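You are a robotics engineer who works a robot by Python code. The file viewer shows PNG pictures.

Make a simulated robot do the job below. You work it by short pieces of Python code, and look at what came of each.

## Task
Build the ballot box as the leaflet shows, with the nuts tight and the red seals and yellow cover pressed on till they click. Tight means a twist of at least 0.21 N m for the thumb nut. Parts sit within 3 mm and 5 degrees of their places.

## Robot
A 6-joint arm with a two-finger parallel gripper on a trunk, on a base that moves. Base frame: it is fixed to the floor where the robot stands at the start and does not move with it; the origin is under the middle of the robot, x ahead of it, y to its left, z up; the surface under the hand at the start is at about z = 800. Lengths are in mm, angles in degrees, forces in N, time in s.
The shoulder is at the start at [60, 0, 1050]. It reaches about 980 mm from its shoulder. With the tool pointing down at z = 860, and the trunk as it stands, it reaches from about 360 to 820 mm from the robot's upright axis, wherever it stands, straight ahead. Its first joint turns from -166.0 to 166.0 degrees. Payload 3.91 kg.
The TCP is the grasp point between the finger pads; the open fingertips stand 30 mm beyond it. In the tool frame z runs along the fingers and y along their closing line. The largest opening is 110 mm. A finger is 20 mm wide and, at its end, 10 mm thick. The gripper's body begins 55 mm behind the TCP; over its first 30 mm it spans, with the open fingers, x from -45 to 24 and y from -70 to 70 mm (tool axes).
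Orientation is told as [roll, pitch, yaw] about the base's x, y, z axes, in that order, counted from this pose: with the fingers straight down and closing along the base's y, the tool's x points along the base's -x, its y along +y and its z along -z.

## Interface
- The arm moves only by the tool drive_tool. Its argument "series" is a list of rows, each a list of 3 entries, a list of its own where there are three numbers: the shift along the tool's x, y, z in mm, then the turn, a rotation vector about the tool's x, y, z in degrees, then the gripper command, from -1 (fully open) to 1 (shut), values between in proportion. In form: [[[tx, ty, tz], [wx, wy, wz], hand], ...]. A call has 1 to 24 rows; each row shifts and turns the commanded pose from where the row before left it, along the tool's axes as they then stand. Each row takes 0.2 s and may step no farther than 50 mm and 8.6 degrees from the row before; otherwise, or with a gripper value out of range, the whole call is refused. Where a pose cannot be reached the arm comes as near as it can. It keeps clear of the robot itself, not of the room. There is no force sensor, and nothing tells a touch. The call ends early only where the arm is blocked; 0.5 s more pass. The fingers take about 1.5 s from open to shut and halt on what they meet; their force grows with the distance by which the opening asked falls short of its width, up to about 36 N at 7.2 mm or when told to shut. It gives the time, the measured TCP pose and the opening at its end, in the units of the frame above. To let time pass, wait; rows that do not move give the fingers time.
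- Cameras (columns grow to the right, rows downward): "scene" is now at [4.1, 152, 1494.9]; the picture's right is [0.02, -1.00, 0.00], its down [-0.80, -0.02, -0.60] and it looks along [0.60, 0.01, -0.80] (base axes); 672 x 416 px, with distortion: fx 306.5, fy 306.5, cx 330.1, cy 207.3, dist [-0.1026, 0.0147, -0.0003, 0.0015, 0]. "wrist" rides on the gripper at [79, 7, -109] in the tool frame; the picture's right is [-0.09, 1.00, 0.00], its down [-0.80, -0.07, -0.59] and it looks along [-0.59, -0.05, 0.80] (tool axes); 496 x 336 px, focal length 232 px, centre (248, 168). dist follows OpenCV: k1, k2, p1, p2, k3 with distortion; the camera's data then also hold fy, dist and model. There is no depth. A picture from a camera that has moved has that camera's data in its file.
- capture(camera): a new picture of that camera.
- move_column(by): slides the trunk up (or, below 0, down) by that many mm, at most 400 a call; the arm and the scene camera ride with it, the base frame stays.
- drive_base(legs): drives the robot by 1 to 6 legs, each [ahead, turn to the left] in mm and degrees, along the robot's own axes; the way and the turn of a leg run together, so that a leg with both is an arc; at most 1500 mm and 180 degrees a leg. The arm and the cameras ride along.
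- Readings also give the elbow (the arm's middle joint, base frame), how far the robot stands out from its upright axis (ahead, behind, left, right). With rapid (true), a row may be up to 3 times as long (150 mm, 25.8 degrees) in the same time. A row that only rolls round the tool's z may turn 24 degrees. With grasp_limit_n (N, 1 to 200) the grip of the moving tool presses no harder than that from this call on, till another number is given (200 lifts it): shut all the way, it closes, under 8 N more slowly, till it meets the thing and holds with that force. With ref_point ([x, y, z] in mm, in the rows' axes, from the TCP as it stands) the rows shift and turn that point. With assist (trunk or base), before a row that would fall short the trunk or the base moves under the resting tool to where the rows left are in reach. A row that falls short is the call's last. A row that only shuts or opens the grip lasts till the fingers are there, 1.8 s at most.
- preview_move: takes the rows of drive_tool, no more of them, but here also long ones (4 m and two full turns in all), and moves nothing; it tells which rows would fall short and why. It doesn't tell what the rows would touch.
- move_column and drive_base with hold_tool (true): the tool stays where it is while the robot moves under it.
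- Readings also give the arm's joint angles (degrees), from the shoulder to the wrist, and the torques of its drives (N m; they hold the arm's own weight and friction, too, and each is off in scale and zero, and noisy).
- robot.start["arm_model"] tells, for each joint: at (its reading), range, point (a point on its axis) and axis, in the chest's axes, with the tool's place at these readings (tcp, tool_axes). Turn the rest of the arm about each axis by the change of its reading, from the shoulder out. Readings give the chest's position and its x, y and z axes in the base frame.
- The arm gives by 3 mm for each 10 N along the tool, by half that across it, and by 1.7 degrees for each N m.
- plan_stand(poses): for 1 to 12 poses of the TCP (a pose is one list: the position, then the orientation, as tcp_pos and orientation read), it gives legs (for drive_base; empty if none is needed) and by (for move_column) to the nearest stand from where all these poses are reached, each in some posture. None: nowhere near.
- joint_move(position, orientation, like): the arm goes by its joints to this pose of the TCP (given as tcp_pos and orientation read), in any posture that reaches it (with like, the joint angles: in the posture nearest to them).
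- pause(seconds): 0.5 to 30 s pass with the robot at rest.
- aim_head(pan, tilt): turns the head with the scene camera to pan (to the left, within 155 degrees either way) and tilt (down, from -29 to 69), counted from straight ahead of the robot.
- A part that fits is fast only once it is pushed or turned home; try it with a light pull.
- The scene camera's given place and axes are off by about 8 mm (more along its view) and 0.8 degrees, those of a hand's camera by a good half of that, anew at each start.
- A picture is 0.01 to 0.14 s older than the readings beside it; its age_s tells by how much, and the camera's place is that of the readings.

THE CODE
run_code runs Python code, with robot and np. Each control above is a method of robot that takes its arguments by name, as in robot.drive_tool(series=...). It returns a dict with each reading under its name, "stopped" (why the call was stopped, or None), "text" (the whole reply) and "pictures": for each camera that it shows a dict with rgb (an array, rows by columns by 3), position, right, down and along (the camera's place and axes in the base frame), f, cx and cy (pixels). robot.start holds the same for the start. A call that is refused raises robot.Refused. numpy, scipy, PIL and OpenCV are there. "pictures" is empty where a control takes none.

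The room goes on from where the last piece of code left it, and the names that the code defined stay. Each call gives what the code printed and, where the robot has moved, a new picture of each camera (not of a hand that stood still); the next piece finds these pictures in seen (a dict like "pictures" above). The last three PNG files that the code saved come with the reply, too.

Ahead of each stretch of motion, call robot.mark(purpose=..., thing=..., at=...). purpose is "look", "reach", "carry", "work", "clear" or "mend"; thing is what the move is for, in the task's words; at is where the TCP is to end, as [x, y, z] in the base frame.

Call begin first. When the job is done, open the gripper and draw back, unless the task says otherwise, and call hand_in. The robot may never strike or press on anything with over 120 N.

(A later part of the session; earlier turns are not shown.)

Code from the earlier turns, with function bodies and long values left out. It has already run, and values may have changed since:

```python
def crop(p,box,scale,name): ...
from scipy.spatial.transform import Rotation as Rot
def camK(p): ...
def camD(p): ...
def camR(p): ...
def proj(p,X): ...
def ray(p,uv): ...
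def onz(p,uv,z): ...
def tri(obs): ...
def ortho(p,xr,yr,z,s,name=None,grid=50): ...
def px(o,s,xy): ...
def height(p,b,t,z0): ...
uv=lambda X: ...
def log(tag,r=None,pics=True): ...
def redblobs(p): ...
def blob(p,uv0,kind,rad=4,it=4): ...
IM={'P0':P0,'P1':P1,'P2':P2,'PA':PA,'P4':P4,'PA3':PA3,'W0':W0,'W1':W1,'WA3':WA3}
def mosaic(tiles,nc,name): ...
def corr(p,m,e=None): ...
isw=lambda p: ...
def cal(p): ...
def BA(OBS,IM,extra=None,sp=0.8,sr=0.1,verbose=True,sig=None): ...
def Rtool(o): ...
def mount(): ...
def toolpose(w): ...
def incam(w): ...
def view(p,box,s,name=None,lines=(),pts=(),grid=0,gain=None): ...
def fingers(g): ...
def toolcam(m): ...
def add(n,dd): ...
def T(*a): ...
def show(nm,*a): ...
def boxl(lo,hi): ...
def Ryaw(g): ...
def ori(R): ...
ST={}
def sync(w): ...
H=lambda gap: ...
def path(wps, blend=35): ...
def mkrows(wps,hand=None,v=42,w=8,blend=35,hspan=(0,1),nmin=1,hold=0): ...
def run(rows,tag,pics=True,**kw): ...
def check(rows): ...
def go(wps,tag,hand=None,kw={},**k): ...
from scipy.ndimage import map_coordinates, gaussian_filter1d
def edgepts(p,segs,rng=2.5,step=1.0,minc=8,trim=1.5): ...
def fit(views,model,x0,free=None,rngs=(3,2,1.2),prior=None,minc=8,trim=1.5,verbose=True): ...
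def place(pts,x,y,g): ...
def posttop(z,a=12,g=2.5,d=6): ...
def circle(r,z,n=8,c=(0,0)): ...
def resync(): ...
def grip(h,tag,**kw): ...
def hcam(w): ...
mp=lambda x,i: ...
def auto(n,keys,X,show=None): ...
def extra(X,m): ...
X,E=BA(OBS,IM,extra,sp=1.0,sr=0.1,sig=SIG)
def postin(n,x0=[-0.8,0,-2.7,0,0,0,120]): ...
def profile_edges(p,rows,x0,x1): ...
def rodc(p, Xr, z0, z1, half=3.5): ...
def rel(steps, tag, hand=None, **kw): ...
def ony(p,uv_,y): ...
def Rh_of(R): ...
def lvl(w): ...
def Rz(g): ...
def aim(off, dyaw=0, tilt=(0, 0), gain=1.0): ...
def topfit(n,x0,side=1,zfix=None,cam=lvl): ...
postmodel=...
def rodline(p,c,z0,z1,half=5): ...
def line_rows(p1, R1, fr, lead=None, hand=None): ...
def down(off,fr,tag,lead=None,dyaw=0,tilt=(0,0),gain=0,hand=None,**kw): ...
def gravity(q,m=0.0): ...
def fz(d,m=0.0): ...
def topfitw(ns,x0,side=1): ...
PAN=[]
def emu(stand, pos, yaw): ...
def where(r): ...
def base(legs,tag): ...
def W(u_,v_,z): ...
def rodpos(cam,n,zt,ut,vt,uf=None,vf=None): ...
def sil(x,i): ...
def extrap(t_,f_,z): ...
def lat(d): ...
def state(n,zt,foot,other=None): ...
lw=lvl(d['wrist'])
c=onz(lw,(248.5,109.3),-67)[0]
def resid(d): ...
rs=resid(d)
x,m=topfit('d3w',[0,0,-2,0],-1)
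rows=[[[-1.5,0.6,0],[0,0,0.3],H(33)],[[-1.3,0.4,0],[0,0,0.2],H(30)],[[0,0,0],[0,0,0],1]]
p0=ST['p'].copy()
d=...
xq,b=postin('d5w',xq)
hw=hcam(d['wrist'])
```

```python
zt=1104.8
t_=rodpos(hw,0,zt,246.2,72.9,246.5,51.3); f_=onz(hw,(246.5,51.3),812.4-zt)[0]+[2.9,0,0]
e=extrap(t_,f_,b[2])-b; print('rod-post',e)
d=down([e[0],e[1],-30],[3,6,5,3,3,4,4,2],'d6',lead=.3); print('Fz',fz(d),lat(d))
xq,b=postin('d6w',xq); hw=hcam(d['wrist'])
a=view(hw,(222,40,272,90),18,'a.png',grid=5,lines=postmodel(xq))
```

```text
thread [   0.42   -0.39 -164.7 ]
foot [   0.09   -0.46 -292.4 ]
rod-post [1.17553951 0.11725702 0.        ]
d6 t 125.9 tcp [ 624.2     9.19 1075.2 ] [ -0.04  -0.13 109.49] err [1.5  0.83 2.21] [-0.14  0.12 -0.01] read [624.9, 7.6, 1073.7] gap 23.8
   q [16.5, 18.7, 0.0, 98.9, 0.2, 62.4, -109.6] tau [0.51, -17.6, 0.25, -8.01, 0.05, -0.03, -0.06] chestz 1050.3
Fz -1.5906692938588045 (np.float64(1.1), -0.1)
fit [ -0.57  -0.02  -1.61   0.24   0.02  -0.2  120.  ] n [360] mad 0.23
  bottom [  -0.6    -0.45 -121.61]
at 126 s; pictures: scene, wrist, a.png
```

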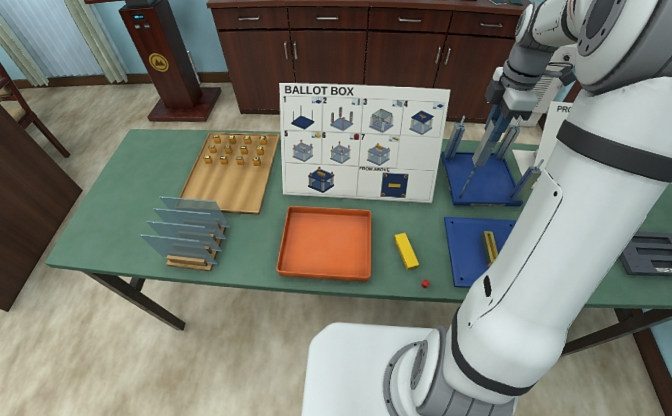

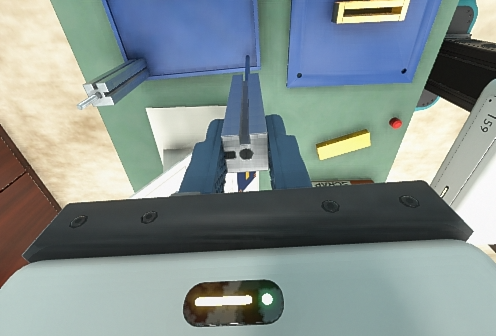

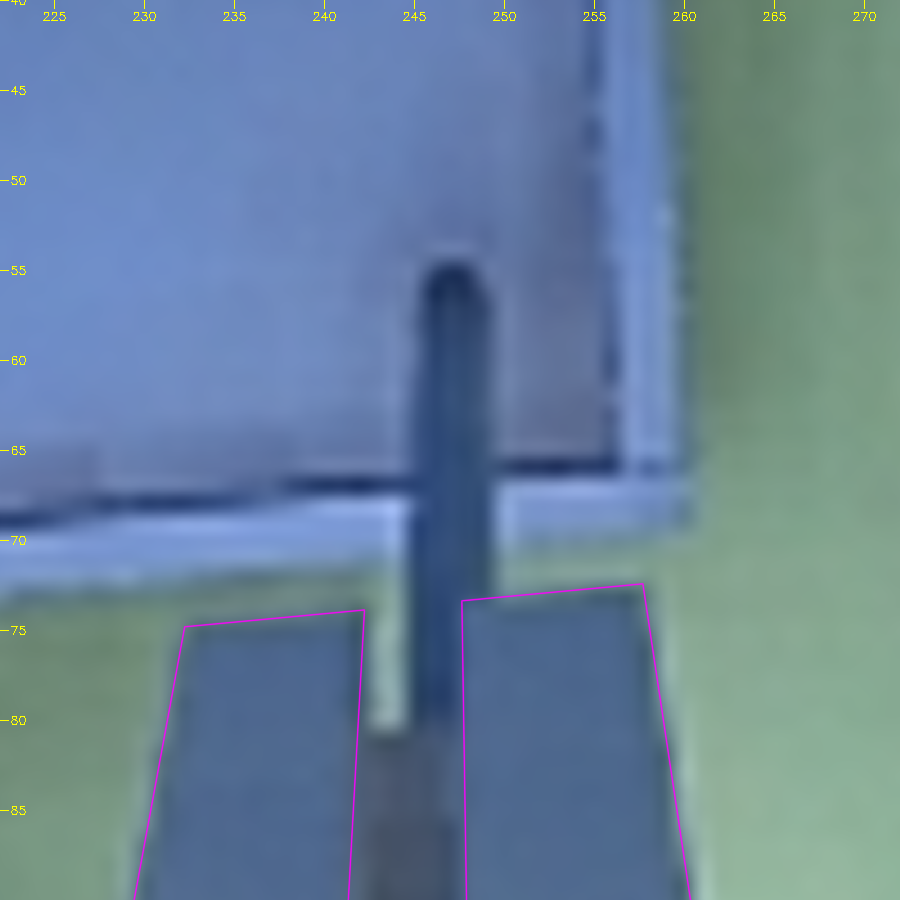

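```python
zt=1074.6
f2=onz(hw,(247.2,54.3),812.4-zt)[0]+[2.9,0,0]; print(f2)
lo=rodc(hw,np.array([0,0,0]),-215,-170,5); print(lo)
ex=f2[0]+0.4-b[0]; ey=lo[1][1]-b[1]; print(ex,ey)
d=down([np.clip(ex,-.6,.6),np.clip(ey,-1,1),-17],[1.5,2.5,3,3,3,2,2],'d7',lead=.4); print('Fz',fz(d),lat(d))
hw=hcam(d['wrist'])
a=view(hw,(222,40,272,90),18,'a.png',grid=5,lines=postmodel(xq))
```

```text
[  -0.95252521    0.75537973 -262.2       ]
(np.float64(-0.18920681988160776), array([0.02, 0.24, 0.  ]))
0.05010229739556482 0.6867120244468141
d7 t 127.4 tcp [ 622.45    7.34 1060.84] [ -0.31   0.01 109.43] err [ 0.42 -0.85  4.85] [-0.41  0.26 -0.07] read [622.4, 6.9, 1061.4] gap 23.8
   q [16.5, 19.3, 0.0, 100.3, 0.2, 60.4, -109.7] tau [-0.01, -12.55, 0.16, -5.17, -0.12, -0.22, -0.01] chestz 1050.5
Fz 9.600223137210453 (np.float64(-0.0), -0.7)
at 127 s; pictures: scene, wrist, a.png
```

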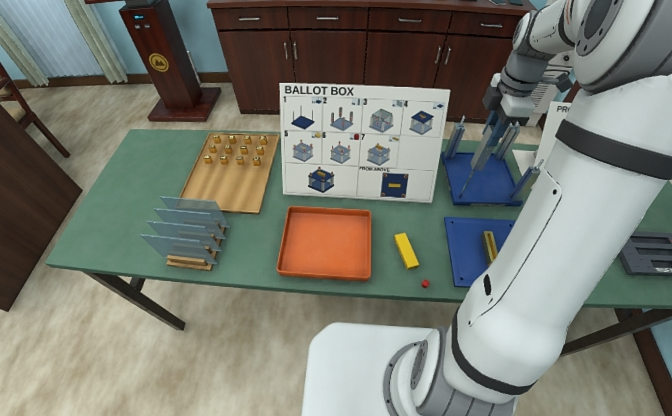

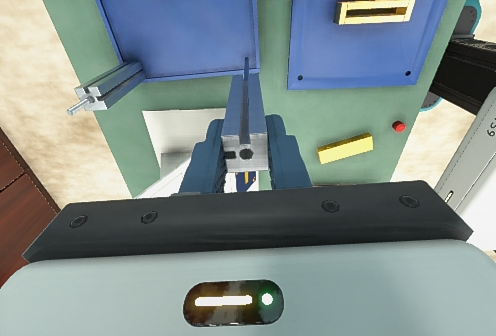

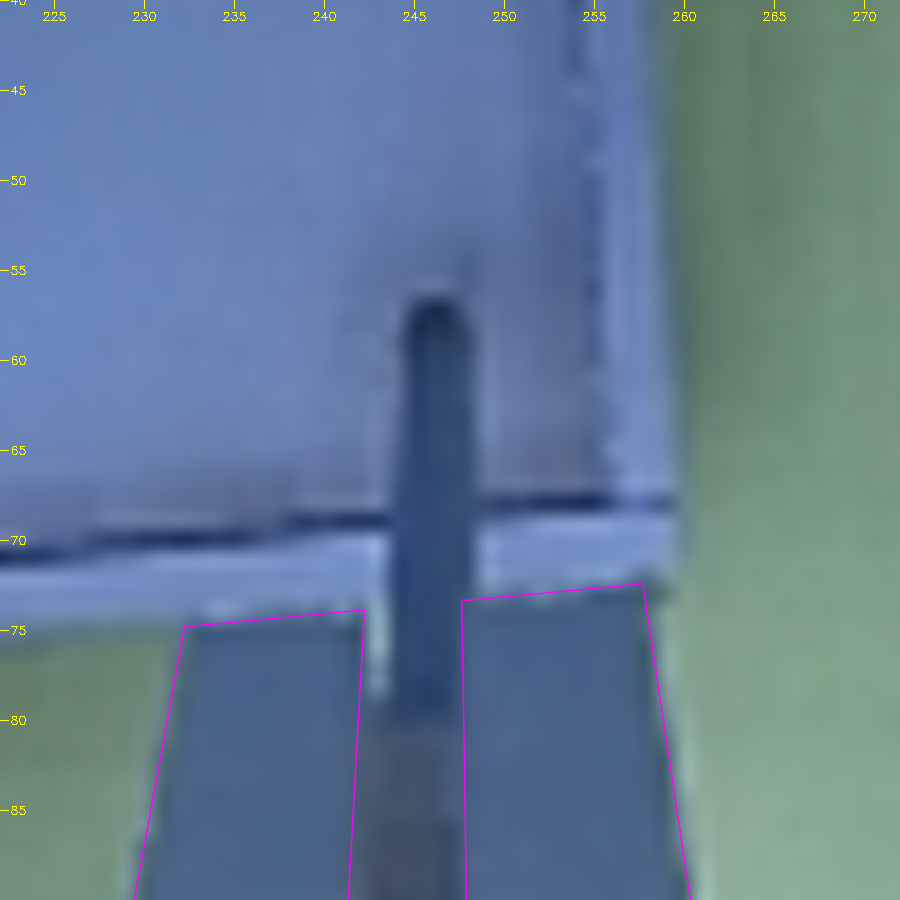

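```python
def footfit(n,zt):
    hw=hcam(IM[n+'w']); o_=ori(toolpose(IM[n+'w'])[1]); im=hw['rgb'].astype(float)
    q=proj(hw,[-3.7,-.5,812.4-zt])[0]; rows=np.arange(q[1]-4,q[1]+4,.1)
    pr=np.mean([map_coordinates(im[...,2],[rows,np.full_like(rows,q[0]+o)],order=1) for o in(-.7,0,.7)],0)
    v=rows[np.argmin(gaussian_filter1d(pr,4,order=1))]
    f=onz(hw,(q[0],v),812.4-zt)[0]; xb=f[0]+2.9-np.radians(o_[1])*(zt-812.4-121)
    print(n,'row',round(v,2),'footx',round(f[0]+2.9,2),'pitch',o_[1].round(2),'rod x at post bottom',round(xb,2))
for n,z in(('a5',1085.3),('a6',1057.5),('a7',1052.8),('a8',1038.4),('b6',1089.6),('b7',1058.4),('c7',1081.5),('c8',1059.8),('c9',1059.5),('c10',1055.7),('d5',1104.8),('d6',1074.6),('d7',1061.2)): footfit(n,z)
```

```text
a5 row 53.48 footx -0.26 pitch 0.12 rod x at post bottom -0.57
a6 row 57.41 footx -0.16 pitch -0.03 rod x at post bottom -0.09
a7 row 57.52 footx -0.93 pitch -0.06 rod x at post bottom -0.81
a8 row 59.77 footx -0.92 pitch 0.08 rod x at post bottom -1.06
b6 row 52.63 footx -0.66 pitch -0.06 rod x at post bottom -0.51
b7 row 56.58 footx -1.05 pitch -0.1 rod x at post bottom -0.83
c7 row 51.87 footx -3.06 pitch -0.64 rod x at post bottom -1.41
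c8 row 55.48 footx -2.2 pitch -0.42 rod x at post bottom -1.27
c9 row 56.02 footx -1.56 pitch -0.48 rod x at post bottom -0.5
c10 row 55.48 footx -2.94 pitch -0.9 rod x at post bottom -1.02
d5 row 51.47 footx 0.32 pitch -0.08 rod x at post bottom 0.57
d6 row 54.59 footx -0.67 pitch -0.13 rod x at post bottom -0.35
d7 row 56.57 footx -0.54 pitch 0.01 rod x at post bottom -0.56
at 127 s; pictures: none, as the robot has not moved
```

```python
def wiggle(r,n=6,a0=0):
    pts=[np.zeros(2)]+[r*np.array([np.cos(a),np.sin(a)]) for a in np.radians(a0)+np.arange(n)*2*np.pi/n]+[np.zeros(2)]
    return [(*(b_-a),0) for a,b_ in zip(pts[:-1],pts[1:])]
robot.mark(purpose='work',thing='corner post',at=[623.6,7.1,1056])
d=rel([(0,0,3)]+wiggle(1.1,5,180)+[(0,0,-2),(0,0,-2)],'d8'); print('Fz',fz(d),lat(d))
```

```text
d8 t 129.5 tcp [ 622.8     8.38 1055.95] [ -0.07  -0.38 109.41] err [0.78 0.19 0.96] [-0.17 -0.13 -0.09] read [623.4, 6.2, 1055.7] gap 23.8
   q [16.8, 19.7, 0.0, 100.5, 0.6, 60.0, -110.1] tau [1.36, -16.92, 0.32, -7.7, -0.65, -0.32, -0.02] chestz 1049.9
Fz 0.1872167463599875 (np.float64(3.0), -1.1)
at 130 s; pictures: scene, wrist
```

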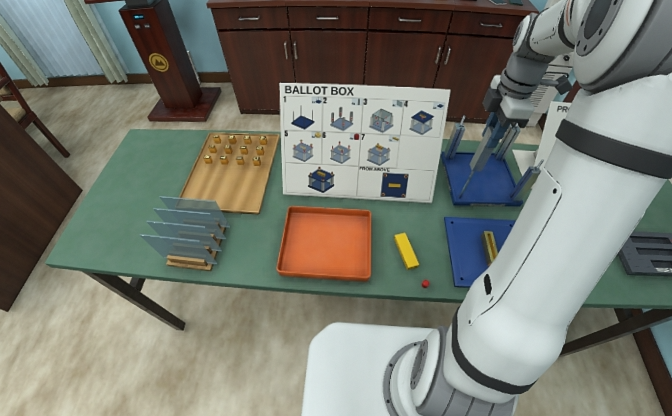

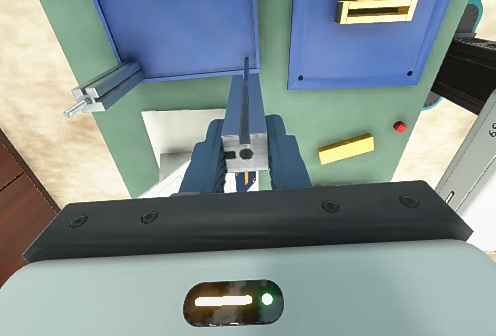

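```python
robot.mark(purpose='carry',thing='corner post',at=[623.6,7.1,934])
d=down([1.1,0.2,-50],[3,6,8,8,8,8,6,3],'d9',lead=.2); print('Fz',fz(d),lat(d))
if not d['r']['stopped'] and fz(d)<4:
    l=lat(d)
    d=down([np.clip(l[0]*.25,-.8,.8),np.clip(-l[1]*.25,-.6,.6),-60],[4,7,8,8,8,8,8,7,4],'d10',lead=.3); print('Fz',fz(d),lat(d))
    if not d['r']['stopped'] and fz(d)<4:
        d=down([0,0,932.6-ST['p'][2]],[4,4,2.5,1.5],'d11'); print('Fz',fz(d),lat(d))
hw=hcam(d['wrist'])
view(hw,(200,55,310,200),7,'a.png',grid=5)
```

```text
d9 t 131.5 tcp [ 623.95    8.29 1005.  ] [ -0.03  -0.06 109.4 ] err [ 2.48 -0.87  0.  ] [-0.13  0.19 -0.1 ] read [623.9, 9.1, 1006.3] gap 23.8
   q [16.4, 23.0, 0.0, 104.0, 0.2, 53.0, -109.6] tau [-0.25, -17.65, -0.04, -7.23, -0.06, -0.24, -0.01] chestz 1049.9
Fz -0.33900362535252243 (np.float64(-0.6), -0.8)
d10 t 133.7 tcp [623.19   8.35 946.75] [ -0.13  -0.01 109.45] err [ 1.85 -0.6   1.75] [-0.23  0.24 -0.05] read [623.6, 9.2, 947.0] gap 23.8
   q [16.4, 27.8, 0.0, 107.3, 0.2, 44.9, -109.6] tau [-0.06, -19.01, 0.06, -6.42, -0.06, -0.05, -0.07] chestz 1049.9
Fz -1.8327923948325602 (np.float64(-0.1), -0.2)
d11 t 134.8 tcp [623.51   7.93 934.19] [ -0.11  -0.11 109.42] err [ 2.18 -1.03  1.59] [-0.2   0.14 -0.08] read [622.8, 8.5, 933.8] gap 23.8
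   q [16.4, 29.0, 0.0, 107.6, 0.2, 43.4, -109.6] tau [0.27, -19.55, -0.1, -6.01, -0.04, 0.02, -0.05] chestz 1049.9
Fz -2.5662191305208406 (np.float64(0.6), 0.1)
at 135 s; pictures: scene, wrist, a.png
```

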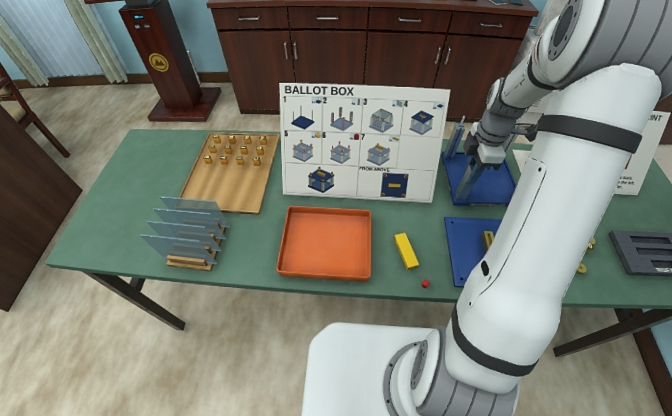

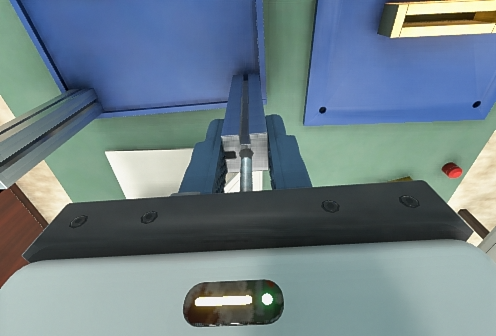

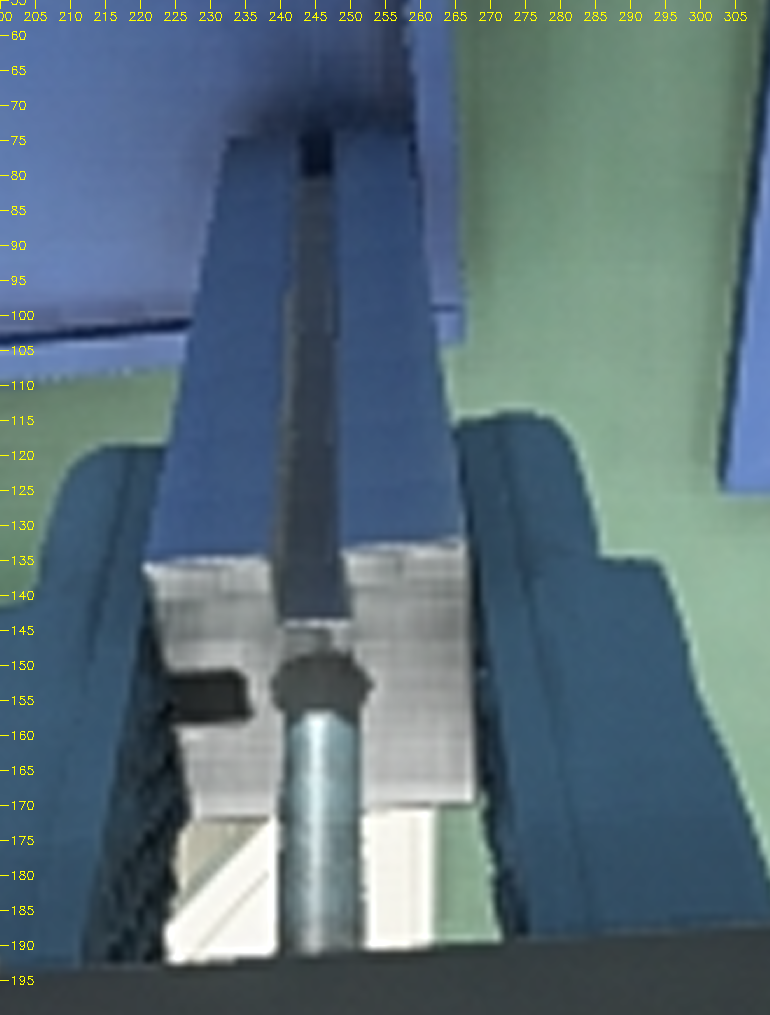

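```python
robot.mark(purpose='clear',thing='corner post',at=[622,8,1030])
d=grip(H(44),'e0')
dirp=np.array([np.cos(np.radians(105)),np.sin(np.radians(105)),0])
mids=[(a+b_)/2 for a,b_ in PAN]
g=mids[3]-22*dirp; print(g)
robot.mark(purpose='reach',thing='pane',at=[g[0],g[1],927])
d=go([(ST['p']+[0,0,105],109.5),(W(490,300,1030),106),([g[0],g[1],1000],105),([g[0],g[1],975],105)],'e1',blend=45,hand=H(20),hspan=(.25,.8))
lw=lvl(d['wrist'])
view(lw,(150,0,400,200),5,'a.png',grid=10)
```

```text
e0 t 135.6 tcp [622.72   8.41 933.96] [ -0.15  -0.02 109.37] err [ 1.39 -0.55  1.36] [-0.25  0.23 -0.13] read [622.5, 8.7, 932.9] gap 43.8
   q [16.4, 29.0, 0.0, 107.8, 0.2, 43.3, -109.6] tau [-0.12, -18.66, -0.07, -5.95, -0.13, 0.11, 0.0] chestz 1049.9
[300.66059357 613.0745873  924.71085908]
e1 t 140.1 tcp [303.64 614.77 975.49] [ -0.08   0.39 105.07] err [2.98 1.7  0.49] [-0.08  0.39  0.07] read [304.5, 613.3, 975.4] gap 20.3
   q [-56.3, 41.4, 0.0, 77.4, -0.2, 61.3, -32.3] tau [0.26, -23.45, 0.09, -7.39, 0.06, -0.02, -0.05] chestz 1049.9
at 140 s; pictures: scene, wrist, a.png
```

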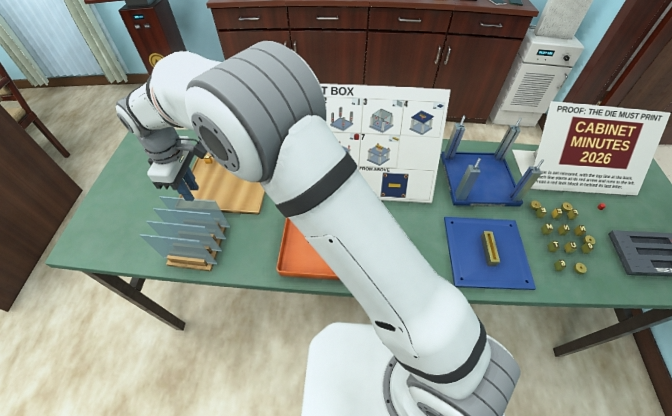

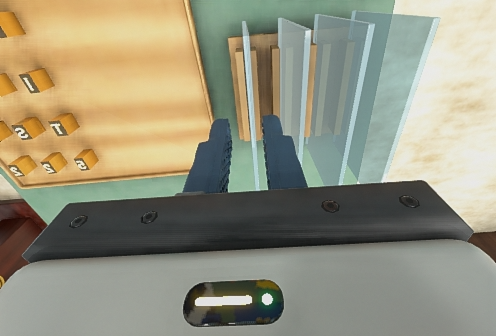

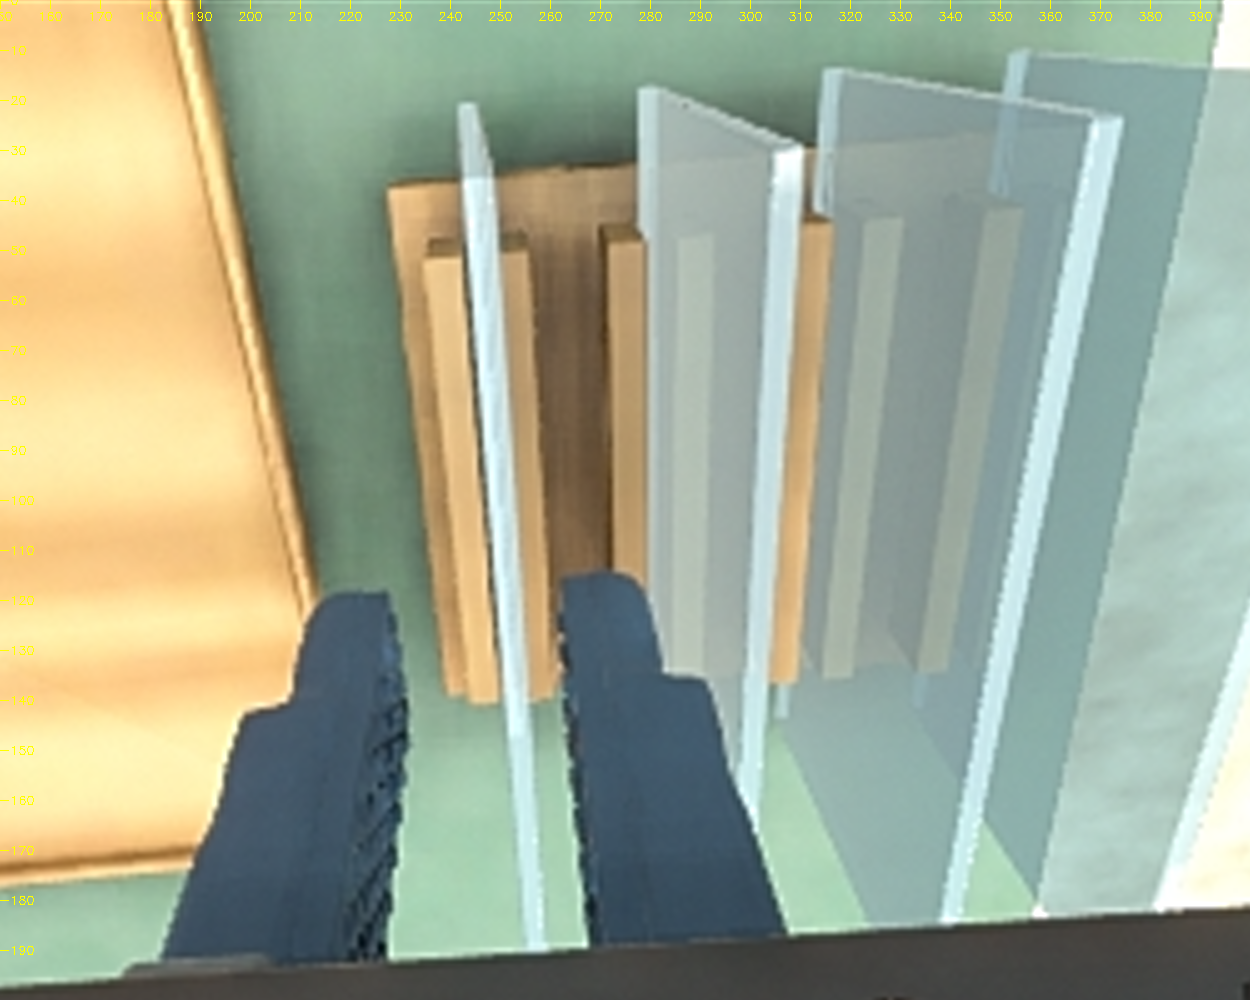

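```python
zt=975.4
for zb in(803,805):
    B_=onz(lw,[(243.5,20.5),(279.7,17.2),(316.7,13.6),(353.8,9.9),(306.3,143.3),(333.4,141.3)],zb-zt); print(zb,B_.round(1).tolist(),'len',np.linalg.norm(B_[2]-B_[4]),np.linalg.norm(B_[3]-B_[5]))
for ztop in(921,923,925):
    print(ztop,onz(lw,[(246.2,35.7),(307.8,29.2),(371.5,23.3)],ztop-zt).round(1).tolist())
def strip(x,i=0,x0=-45,x1=40):
    # x: y at x=0, yaw, z, half thickness
    return place([[(x0,s*x[3],x[2]),(x1,s*x[3],x[2])] for s in(-1,1)],0,x[0],x[1])
xs=fit([lw],strip,[5,0,923-zt,1.5],free=[0,1,3],rngs=(2,1.5,1.2))
xs2=fit([lw],strip,[41.5,0,923-zt,1.5],free=[0,1,3],rngs=(2,1.5,1.2))
xs3=fit([lw],strip,[78,0,923-zt,1.5],free=[0,1,3],rngs=(2,1.5,1.2))
view(lw,(220,10,320,200),5,'a.png',grid=10,lines=list(strip(xs))+list(strip(xs2)))
```

```text
803 [[-52.5, 0.9, -172.4], [-52.3, 37.6, -172.4], [-52.2, 74.6, -172.4], [-52.2, 111.1, -172.4], [97.2, 73.5, -172.4], [97.2, 110.4, -172.4]] len 149.42455691954814 149.37507121614854
805 [[-52.7, 1.0, -170.4], [-52.4, 37.4, -170.4], [-52.3, 74.1, -170.4], [-52.3, 110.4, -170.4], [96.0, 73.1, -170.4], [96.0, 109.6, -170.4]] len 148.35565986044446 148.30652814921274
921 [[-51.5, 4.3, -54.4], [-51.8, 41.4, -54.4], [-51.7, 78.8, -54.4]]
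923 [[-51.7, 4.4, -52.4], [-52.0, 41.0, -52.4], [-51.9, 77.9, -52.4]]
925 [[-51.9, 4.4, -50.4], [-52.2, 40.6, -50.4], [-52.1, 77.0, -50.4]]
fit [  3.75  -0.23 -52.4    1.84] n [222] mad 0.1
fit [ 40.75  -0.26 -52.4    1.8 ] n [226] mad 0.12
fit [ 77.67  -0.23 -52.4    1.87] n [237] mad 0.09
at 140 s; pictures: a.png
```

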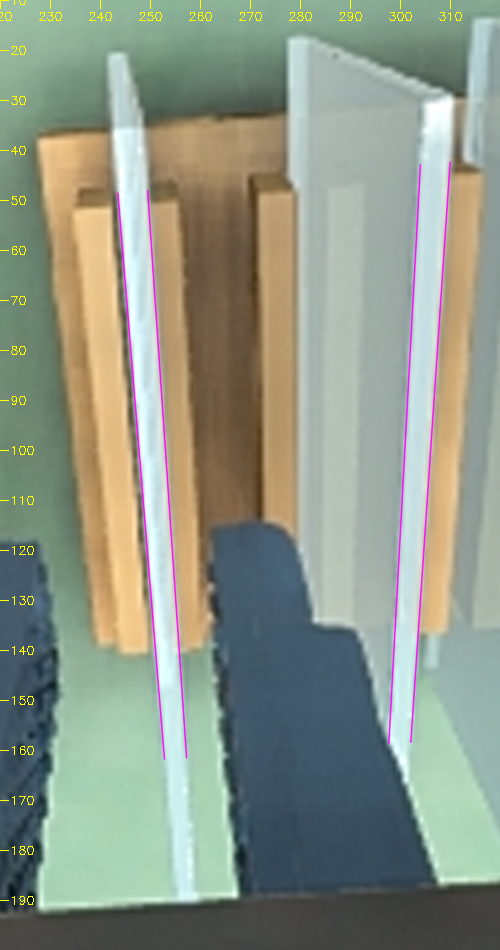

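```python
d=go([aim([0,1.0,-49.5],-0.2,gain=0)],'e2',hand=H(16),v=22)
lw=lvl(d['wrist']); zt=(ST['m'][2]+d['r']['tcp_pos'][2])/2
xs=fit([lw],lambda x,i:strip(x,0,-45,-18),[2.8,0,923-zt,1.7],free=[0,3],rngs=(3,1.5,1.2))
view(lw,(200,10,320,200),5,'a.png',grid=10,lines=list(strip(xs)))
```

```text
e2 t 141.8 tcp [303.69 614.43 925.98] [ -0.14   0.33 104.58] err [4.   1.61 0.48] [-0.14  0.33 -0.22] read [304.4, 615.2, 926.5] gap 15.7
   q [-56.4, 44.7, 0.0, 79.7, -0.2, 55.8, -31.8] tau [0.21, -23.73, 0.09, -7.03, -0.09, 0.05, -0.02] chestz 1049.9
fit [ 3.03  0.   -3.24  1.89] n [107] mad 0.09
at 142 s; pictures: scene, wrist, a.png
```

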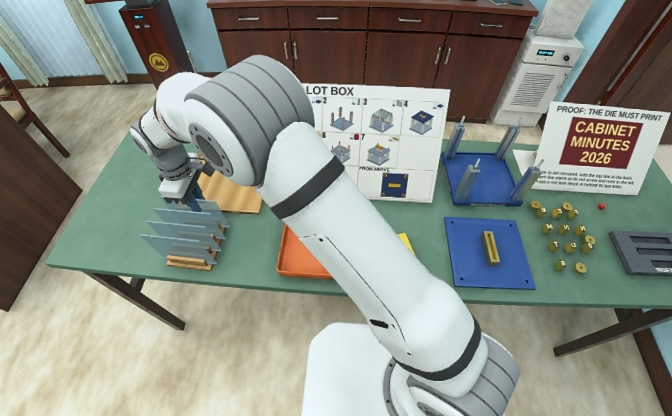

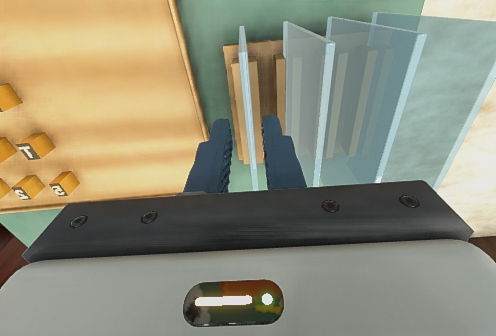

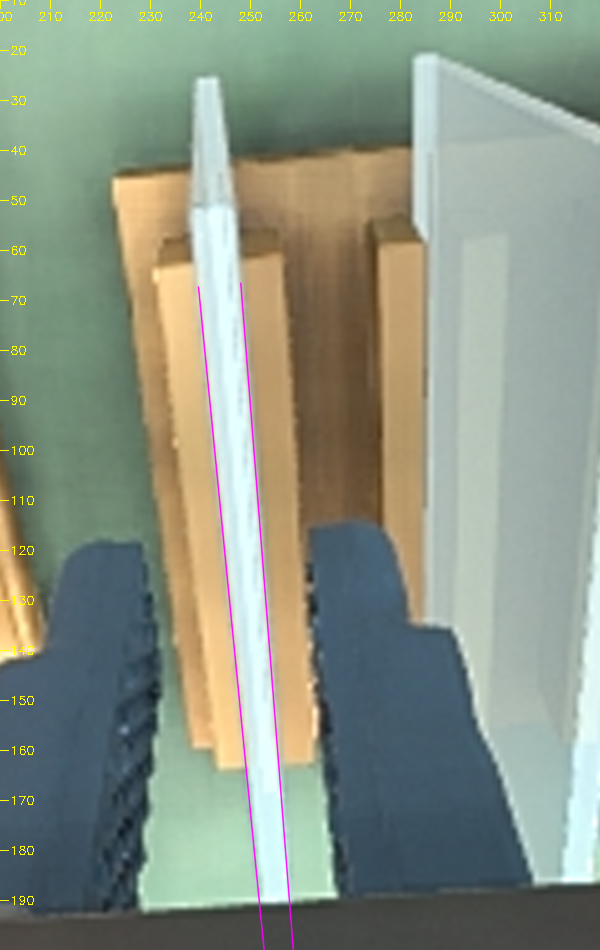

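```python
print(onz(lw,[(241.5,25.3)],803.5-zt),onz(lw,[(242.4,51.2)],923-zt))
d=grip(1,'e3')
hw=hcam(d['wrist'])
view(hw,(200,10,300,200),6,'a.png',grid=10)
```

```text
[[ -52.03595381   -0.14850825 -122.74056839]] [[-51.33204129   3.01797986  -3.24056839]]
e3 t 142.3 tcp [303.02 614.21 925.12] [ -0.09   0.37 104.65] err [ 3.32  1.4  -0.38] [-0.09  0.37 -0.15] read [304.5, 612.8, 925.7] gap 3.5
   q [-56.3, 44.6, 0.0, 79.8, -0.2, 55.7, -31.8] tau [0.18, -24.48, -0.14, -7.23, -0.06, 0.05, -0.05] chestz 1049.9
at 142 s; pictures: scene, wrist, a.png
```

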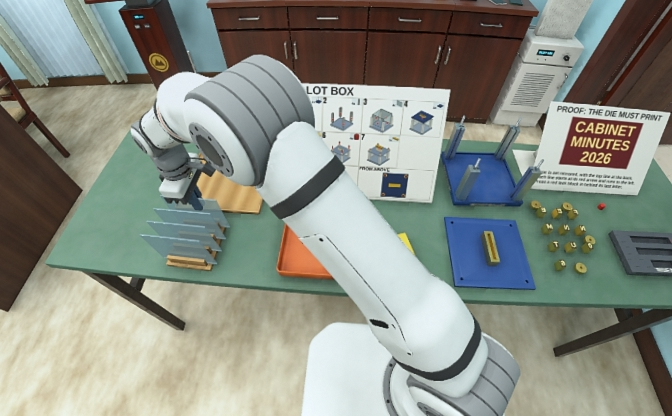

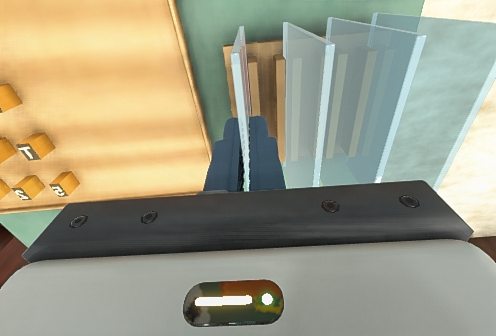

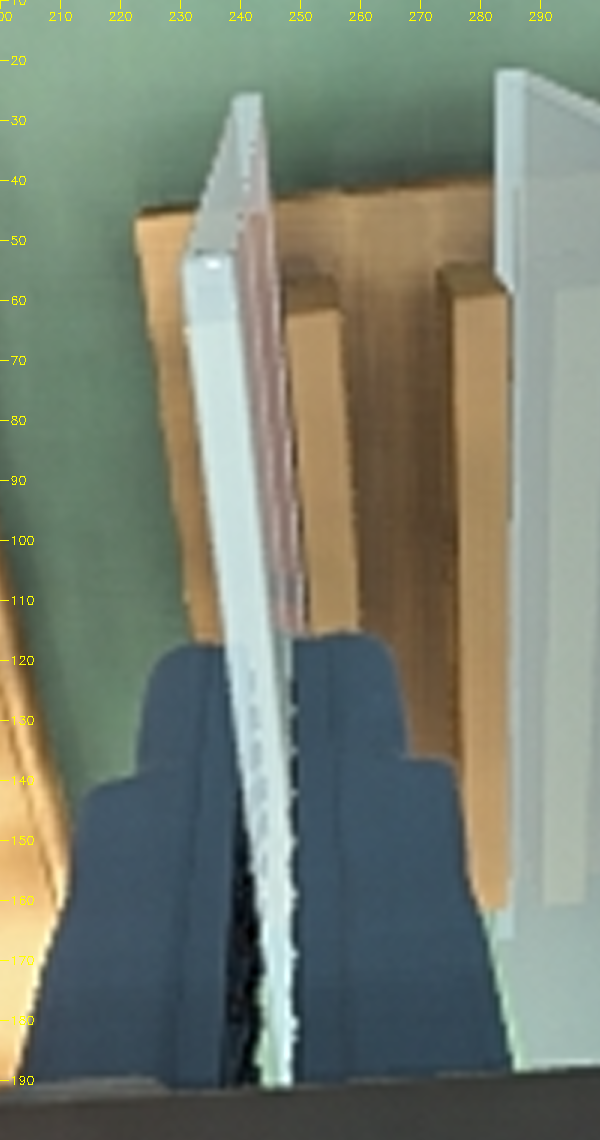

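```python
ROD={k:X['e'+k][:2].copy() for k in('NL','NR','FL','FR')}
def panetarget(a,b_,g,xc=21.5):
    m=(ROD[a]+ROD[b_])/2; return m-xc*np.array([np.cos(np.radians(g)),np.sin(np.radians(g))])
t2=panetarget('FL','FR',109.5)-[1.5,-0.3]
robot.mark(purpose='carry',thing='pane',at=[t2[0],t2[1],935])
p0=ST['p'].copy()
d=go([(p0+[0,0,70],104.8),(W(480,150,1100),107),(W(580,-262,1108),109.5),([t2[0],t2[1],1103],109.5)],'e4',blend=80,v=42)
hw=hcam(d['wrist'])
view(hw,(205,0,285,80),12,'a.png',grid=5)
view(hw,(0,0,496,200),3,'b.png')
```

```text
e4 t 148.5 tcp [ 806.04  -34.38 1105.42] [ -0.46   0.33 109.26] err [-0.77  0.58  2.42] [-0.46  0.33 -0.24] read [807.8, -34.7, 1104.8] gap 3.4
   q [19.9, 47.3, 0.0, 46.1, 0.0, 86.2, -112.9] tau [0.43, -26.77, -0.18, -8.22, -0.06, -0.06, -0.09] chestz 1049.9
at 149 s; pictures: scene, wrist, a.png, b.png
```

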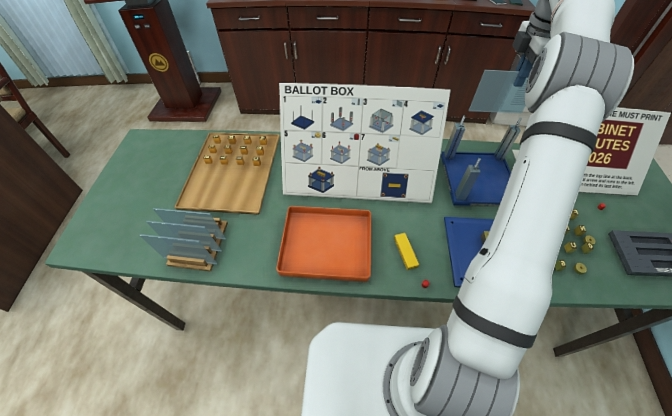

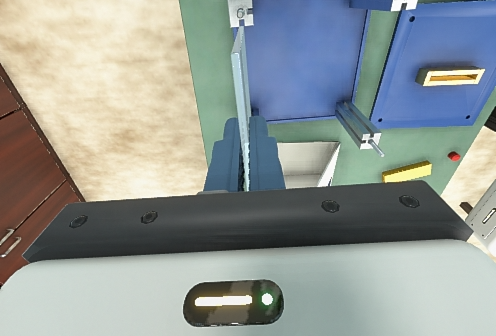

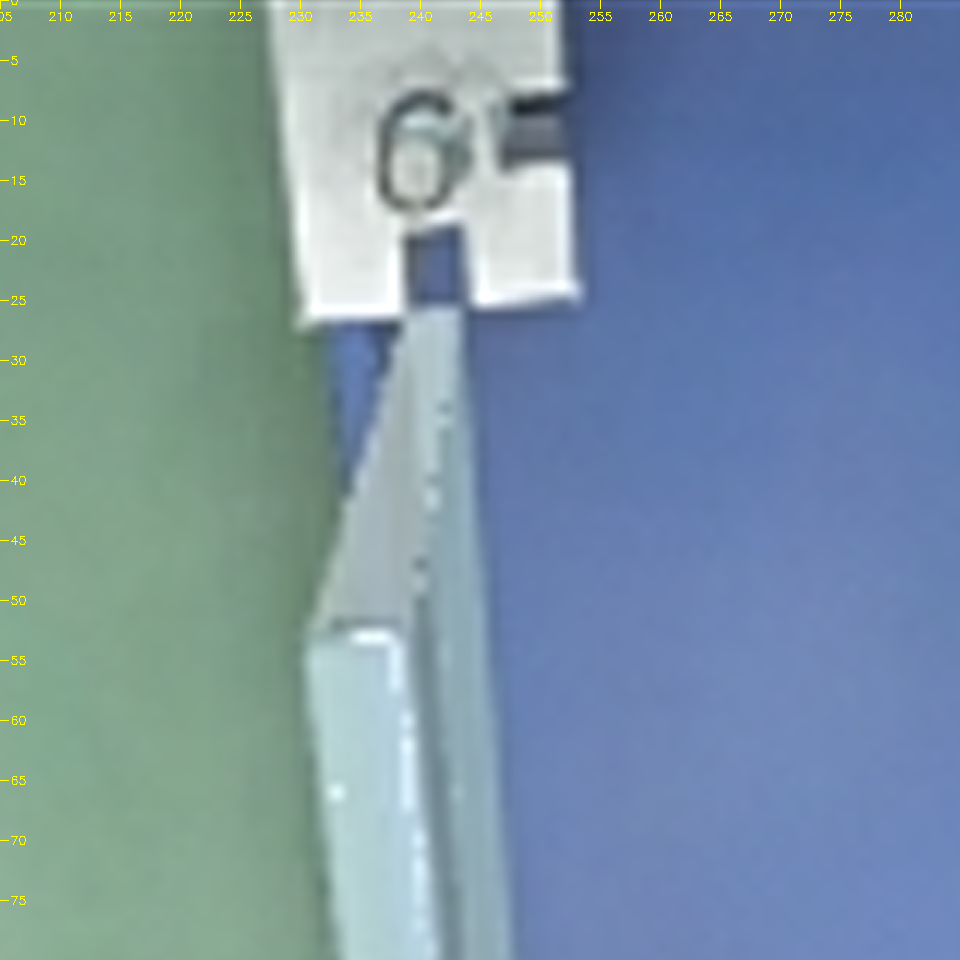

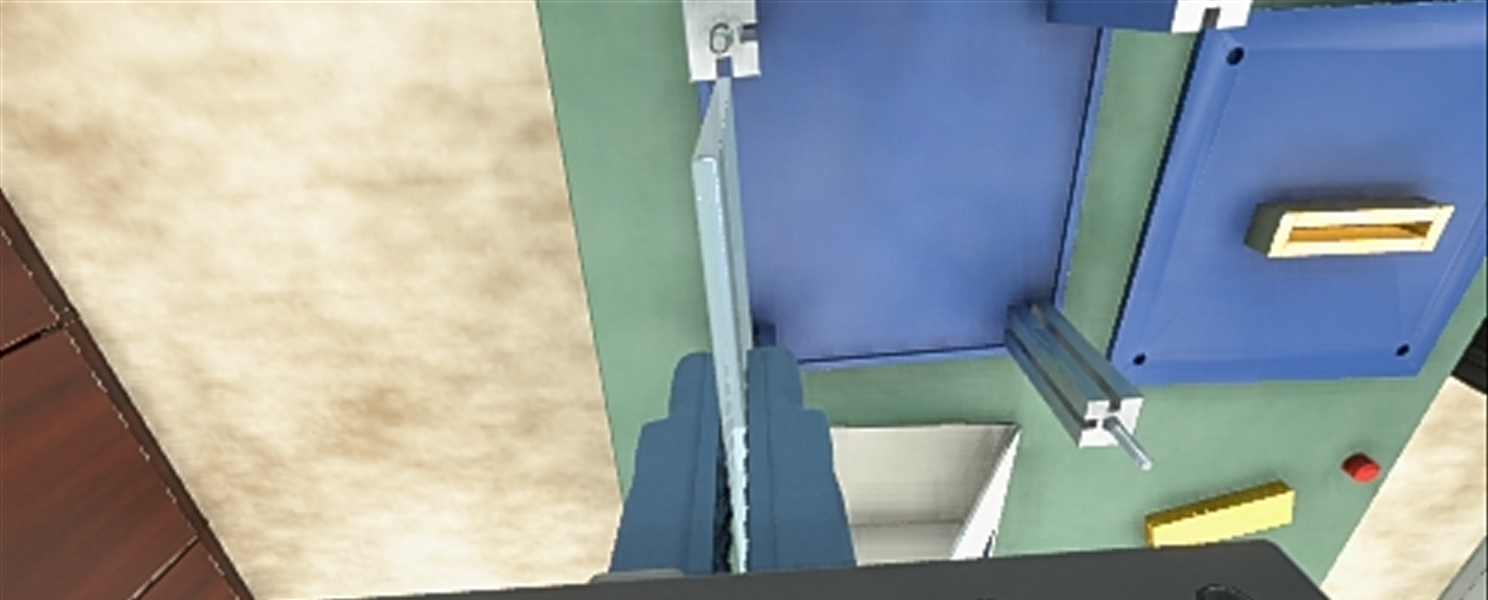

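```python
PS={'FR':(80,-80,0),'NR':(-80,-80,-90),'FL':(80,80,90),'NL':(-80,80,180)}
def boxposts(x,keys):
    # x: centre x,y, top z, yaw of box
    segs=[]
    for k in keys:
        cx,cy,ps=PS[k]; segs+=list(place(place(posttop(x[2],12,2.55,5.85),cx,cy,ps),x[0],x[1],x[3]))
    return np.array(segs)
BOXC=np.mean([ROD[k] for k in ROD],0); BOXY=19.45
def boxguess(d):
    p=(ST['m']+np.array(d['r']['tcp_pos']))/2; g=ori(ST['mR'])[2]
    c=Rz(-g)@(np.r_[BOXC,932.5]-p); return [c[0],c[1],c[2],BOXY-g]
def panemodel(x,i=0):
    # x: near end x, y at bottom(x=0), yaw, y at top minus bottom, top z, half thickness
    xe,yb,yaw,lean,z,t=x; zb=z-119.5
    segs=[[(xe,-t,zb),(xe,t,zb)],[(xe,t,zb),(20,t,zb)],[(xe,lean-t,z),(-18,lean-t,z)],[(xe,lean+t,z),(-18,lean+t,z)],[(xe,-t,zb),(xe,lean-t,z)]]
    return place(segs,0,yb,yaw)
def panefit(n,x0):
    return fit([hcam(IM[n+'w'])],panemodel,x0,free=[0,1,2,3,5],trim=.8,rngs=(1.5,1.2),minc=4)
xpn=panefit('e4',[-52,-0.3,0,0.2,-2.5,1.8])
lw=lvl(d['wrist']); x0=boxguess(d); print(x0)
keys=['FR','NL','NR']
xb=fit([lw],lambda x,i:boxposts(x,keys),x0,trim=.8,rngs=(3,2,1.2))
for k in keys:
    xk=fit([lw],lambda x,i:boxposts(x,[k]),xb,free=[0,1],trim=.8,rngs=(1.5,1.2),verbose=False); print(k,(xk-xb).round(2))
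a=view(lw,(205,0,285,80),9,grid=5,lines=boxposts(xb,keys)); c=view(lw,(330,90,410,170),9,grid=5,lines=boxposts(xb,keys)); mosaic([a,c],2,'a.png')
view(hw,(215,10,275,130),9,'b.png',lines=panemodel(xpn))
def slot(xb,a,b_):
    A_=place([[PS[a][0],PS[a][1],0]],xb[0],xb[1],xb[3])[0]; B_=place([[PS[b_][0],PS[b_][1],0]],xb[0],xb[1],xb[3])[0]
    return A_,B_,np.degrees(np.arctan2(*(B_-A_)[1::-1]))
print(slot(xb,'FR','FL'))
```

```text
fit [-50.97  -0.25   0.05  -0.06  -2.5    1.87] n [251] mad 0.09
[np.float64(20.058193014140198), np.float64(79.02143560713485), np.float64(-172.61249285502618), np.float64(-89.80636568097836)]
fit [  19.94   77.57 -171.88  -89.86] n [201] mad 0.19
FR [-0.07  0.04  0.    0.  ]
NL [0.19 0.33 0.   0.  ]
NR [ 0.02 -0.14  0.    0.  ]
(array([-59.87432398,  -2.61861889,   0.        ]), array([100.12522318,  -2.23794988,   0.        ]), np.float64(0.13631717568476875))
at 149 s; pictures: a.png, b.png
```

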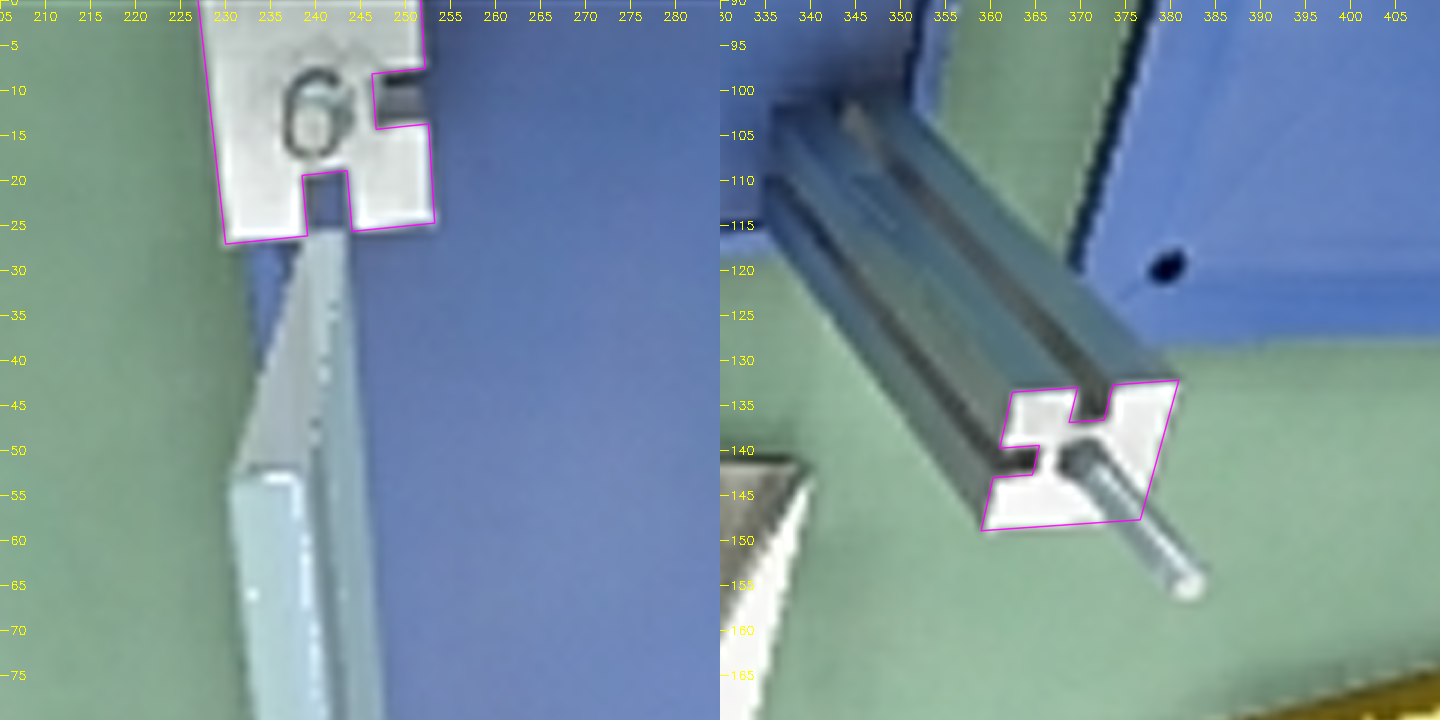

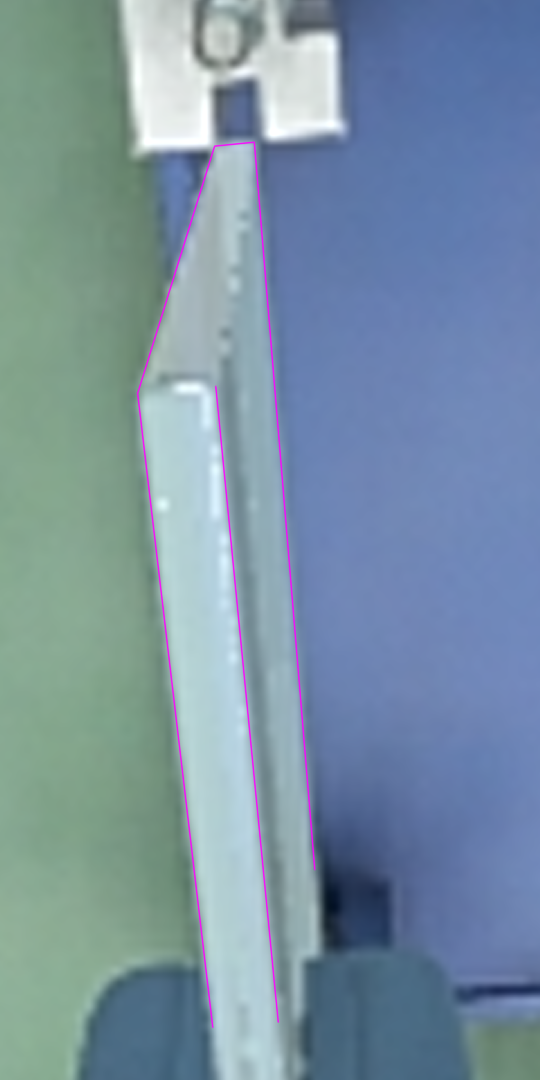

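```python
def tiltR(d=None):
    o_=ori(ST['mR']); return Rot.from_euler('xyz',[o_[0],o_[1],0],degrees=True).as_matrix()
def paneoff(d,pair,keys,xpn,show=True,gapx=0.6):
    n=d['tag']; xpn=panefit(n,xpn); lw=lvl(d['wrist'])
    xb=fit([lw],lambda x,i:boxposts(x,keys),boxguess(d),trim=.8,rngs=(3,2,1.2))
    xk=fit([lw],lambda x,i:boxposts(x,[pair[0]]),xb,free=[0,1],trim=.8,rngs=(1.5,1.2),verbose=False)
    A_,B_,ang=slot(xb,*pair); A2=slot(xk,*pair)[0]
    zb=xpn[4]-119.5; Tm=tiltR()
    pn=Tm@place([[xpn[0],0,zb]],0,xpn[1],xpn[2])[0]; pf=Tm@place([[xpn[0]+146.5,0,zb]],0,xpn[1],xpn[2])[0]
    u_=(B_-A_)/160; tn=A2+u_*(6.15+gapx); tf=B_-u_*6.8
    dyaw=np.degrees(np.arctan2(*(tf-tn)[1::-1])-np.arctan2(*(pf-pn)[1::-1]))
    off=(tn-Rz(dyaw)@pn)[:2]
    print('near err',(tn-pn)[:2].round(2),'far err',(tf-pf)[:2].round(2),'-> off',off.round(2),'dyaw',round(dyaw,2),'gap',round(pn[2]-xb[2],1),'own post',(A2-A_)[:2].round(2))
    if show:
        L=list(boxposts(xb,keys))+[l@Tm.T for l in panemodel(xpn)]
        a=view(lw,(215,0,275,60),12,grid=5,lines=L); c=view(lw,(215,0,275,60),12,grid=5); mosaic([a,c],2,'a.png')
    return off,dyaw,pn[2]-xb[2],xpn
p1,R1_=aim([-1.4,-2.1,-45.5],0.1,gain=0); o_=ori(R1_); R1_=Rtool([o_[0]+.4,o_[1],o_[2]])
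d=run(line_rows(p1,R1_,[6,11,12,9,5,2.5],lead=.35),'e5'); print(fz(d))
off,dyaw,gap,xpn=paneoff(d,('FR','FL'),['FR','NL'],xpn)
```

```text
e5 t 150.1 tcp [ 810.33  -37.36 1060.94] [  0.03   0.35 109.37] err [ 1.08 -1.77  3.44] [-0.37  0.35 -0.23] read [812.1, -36.4, 1059.3] gap 3.4
   q [20.0, 48.9, 0.0, 50.1, -0.2, 81.0, -113.0] tau [0.19, -26.87, 0.11, -7.97, 0.0, 0.02, -0.1] chestz 1049.9
1.2732021346919984
fit [-50.92  -0.29   0.04  -0.03  -2.5    1.88] n [248] mad 0.1
fit [  23.5    81.28 -126.52  -89.92] n [183] mad 0.23
near err [2.01 1.41] far err [1.98 1.55] -> off [2.01 1.46] dyaw 0.06 gap 4.8 own post [-0.02 -0.03]
at 150 s; pictures: scene, wrist, a.png
```

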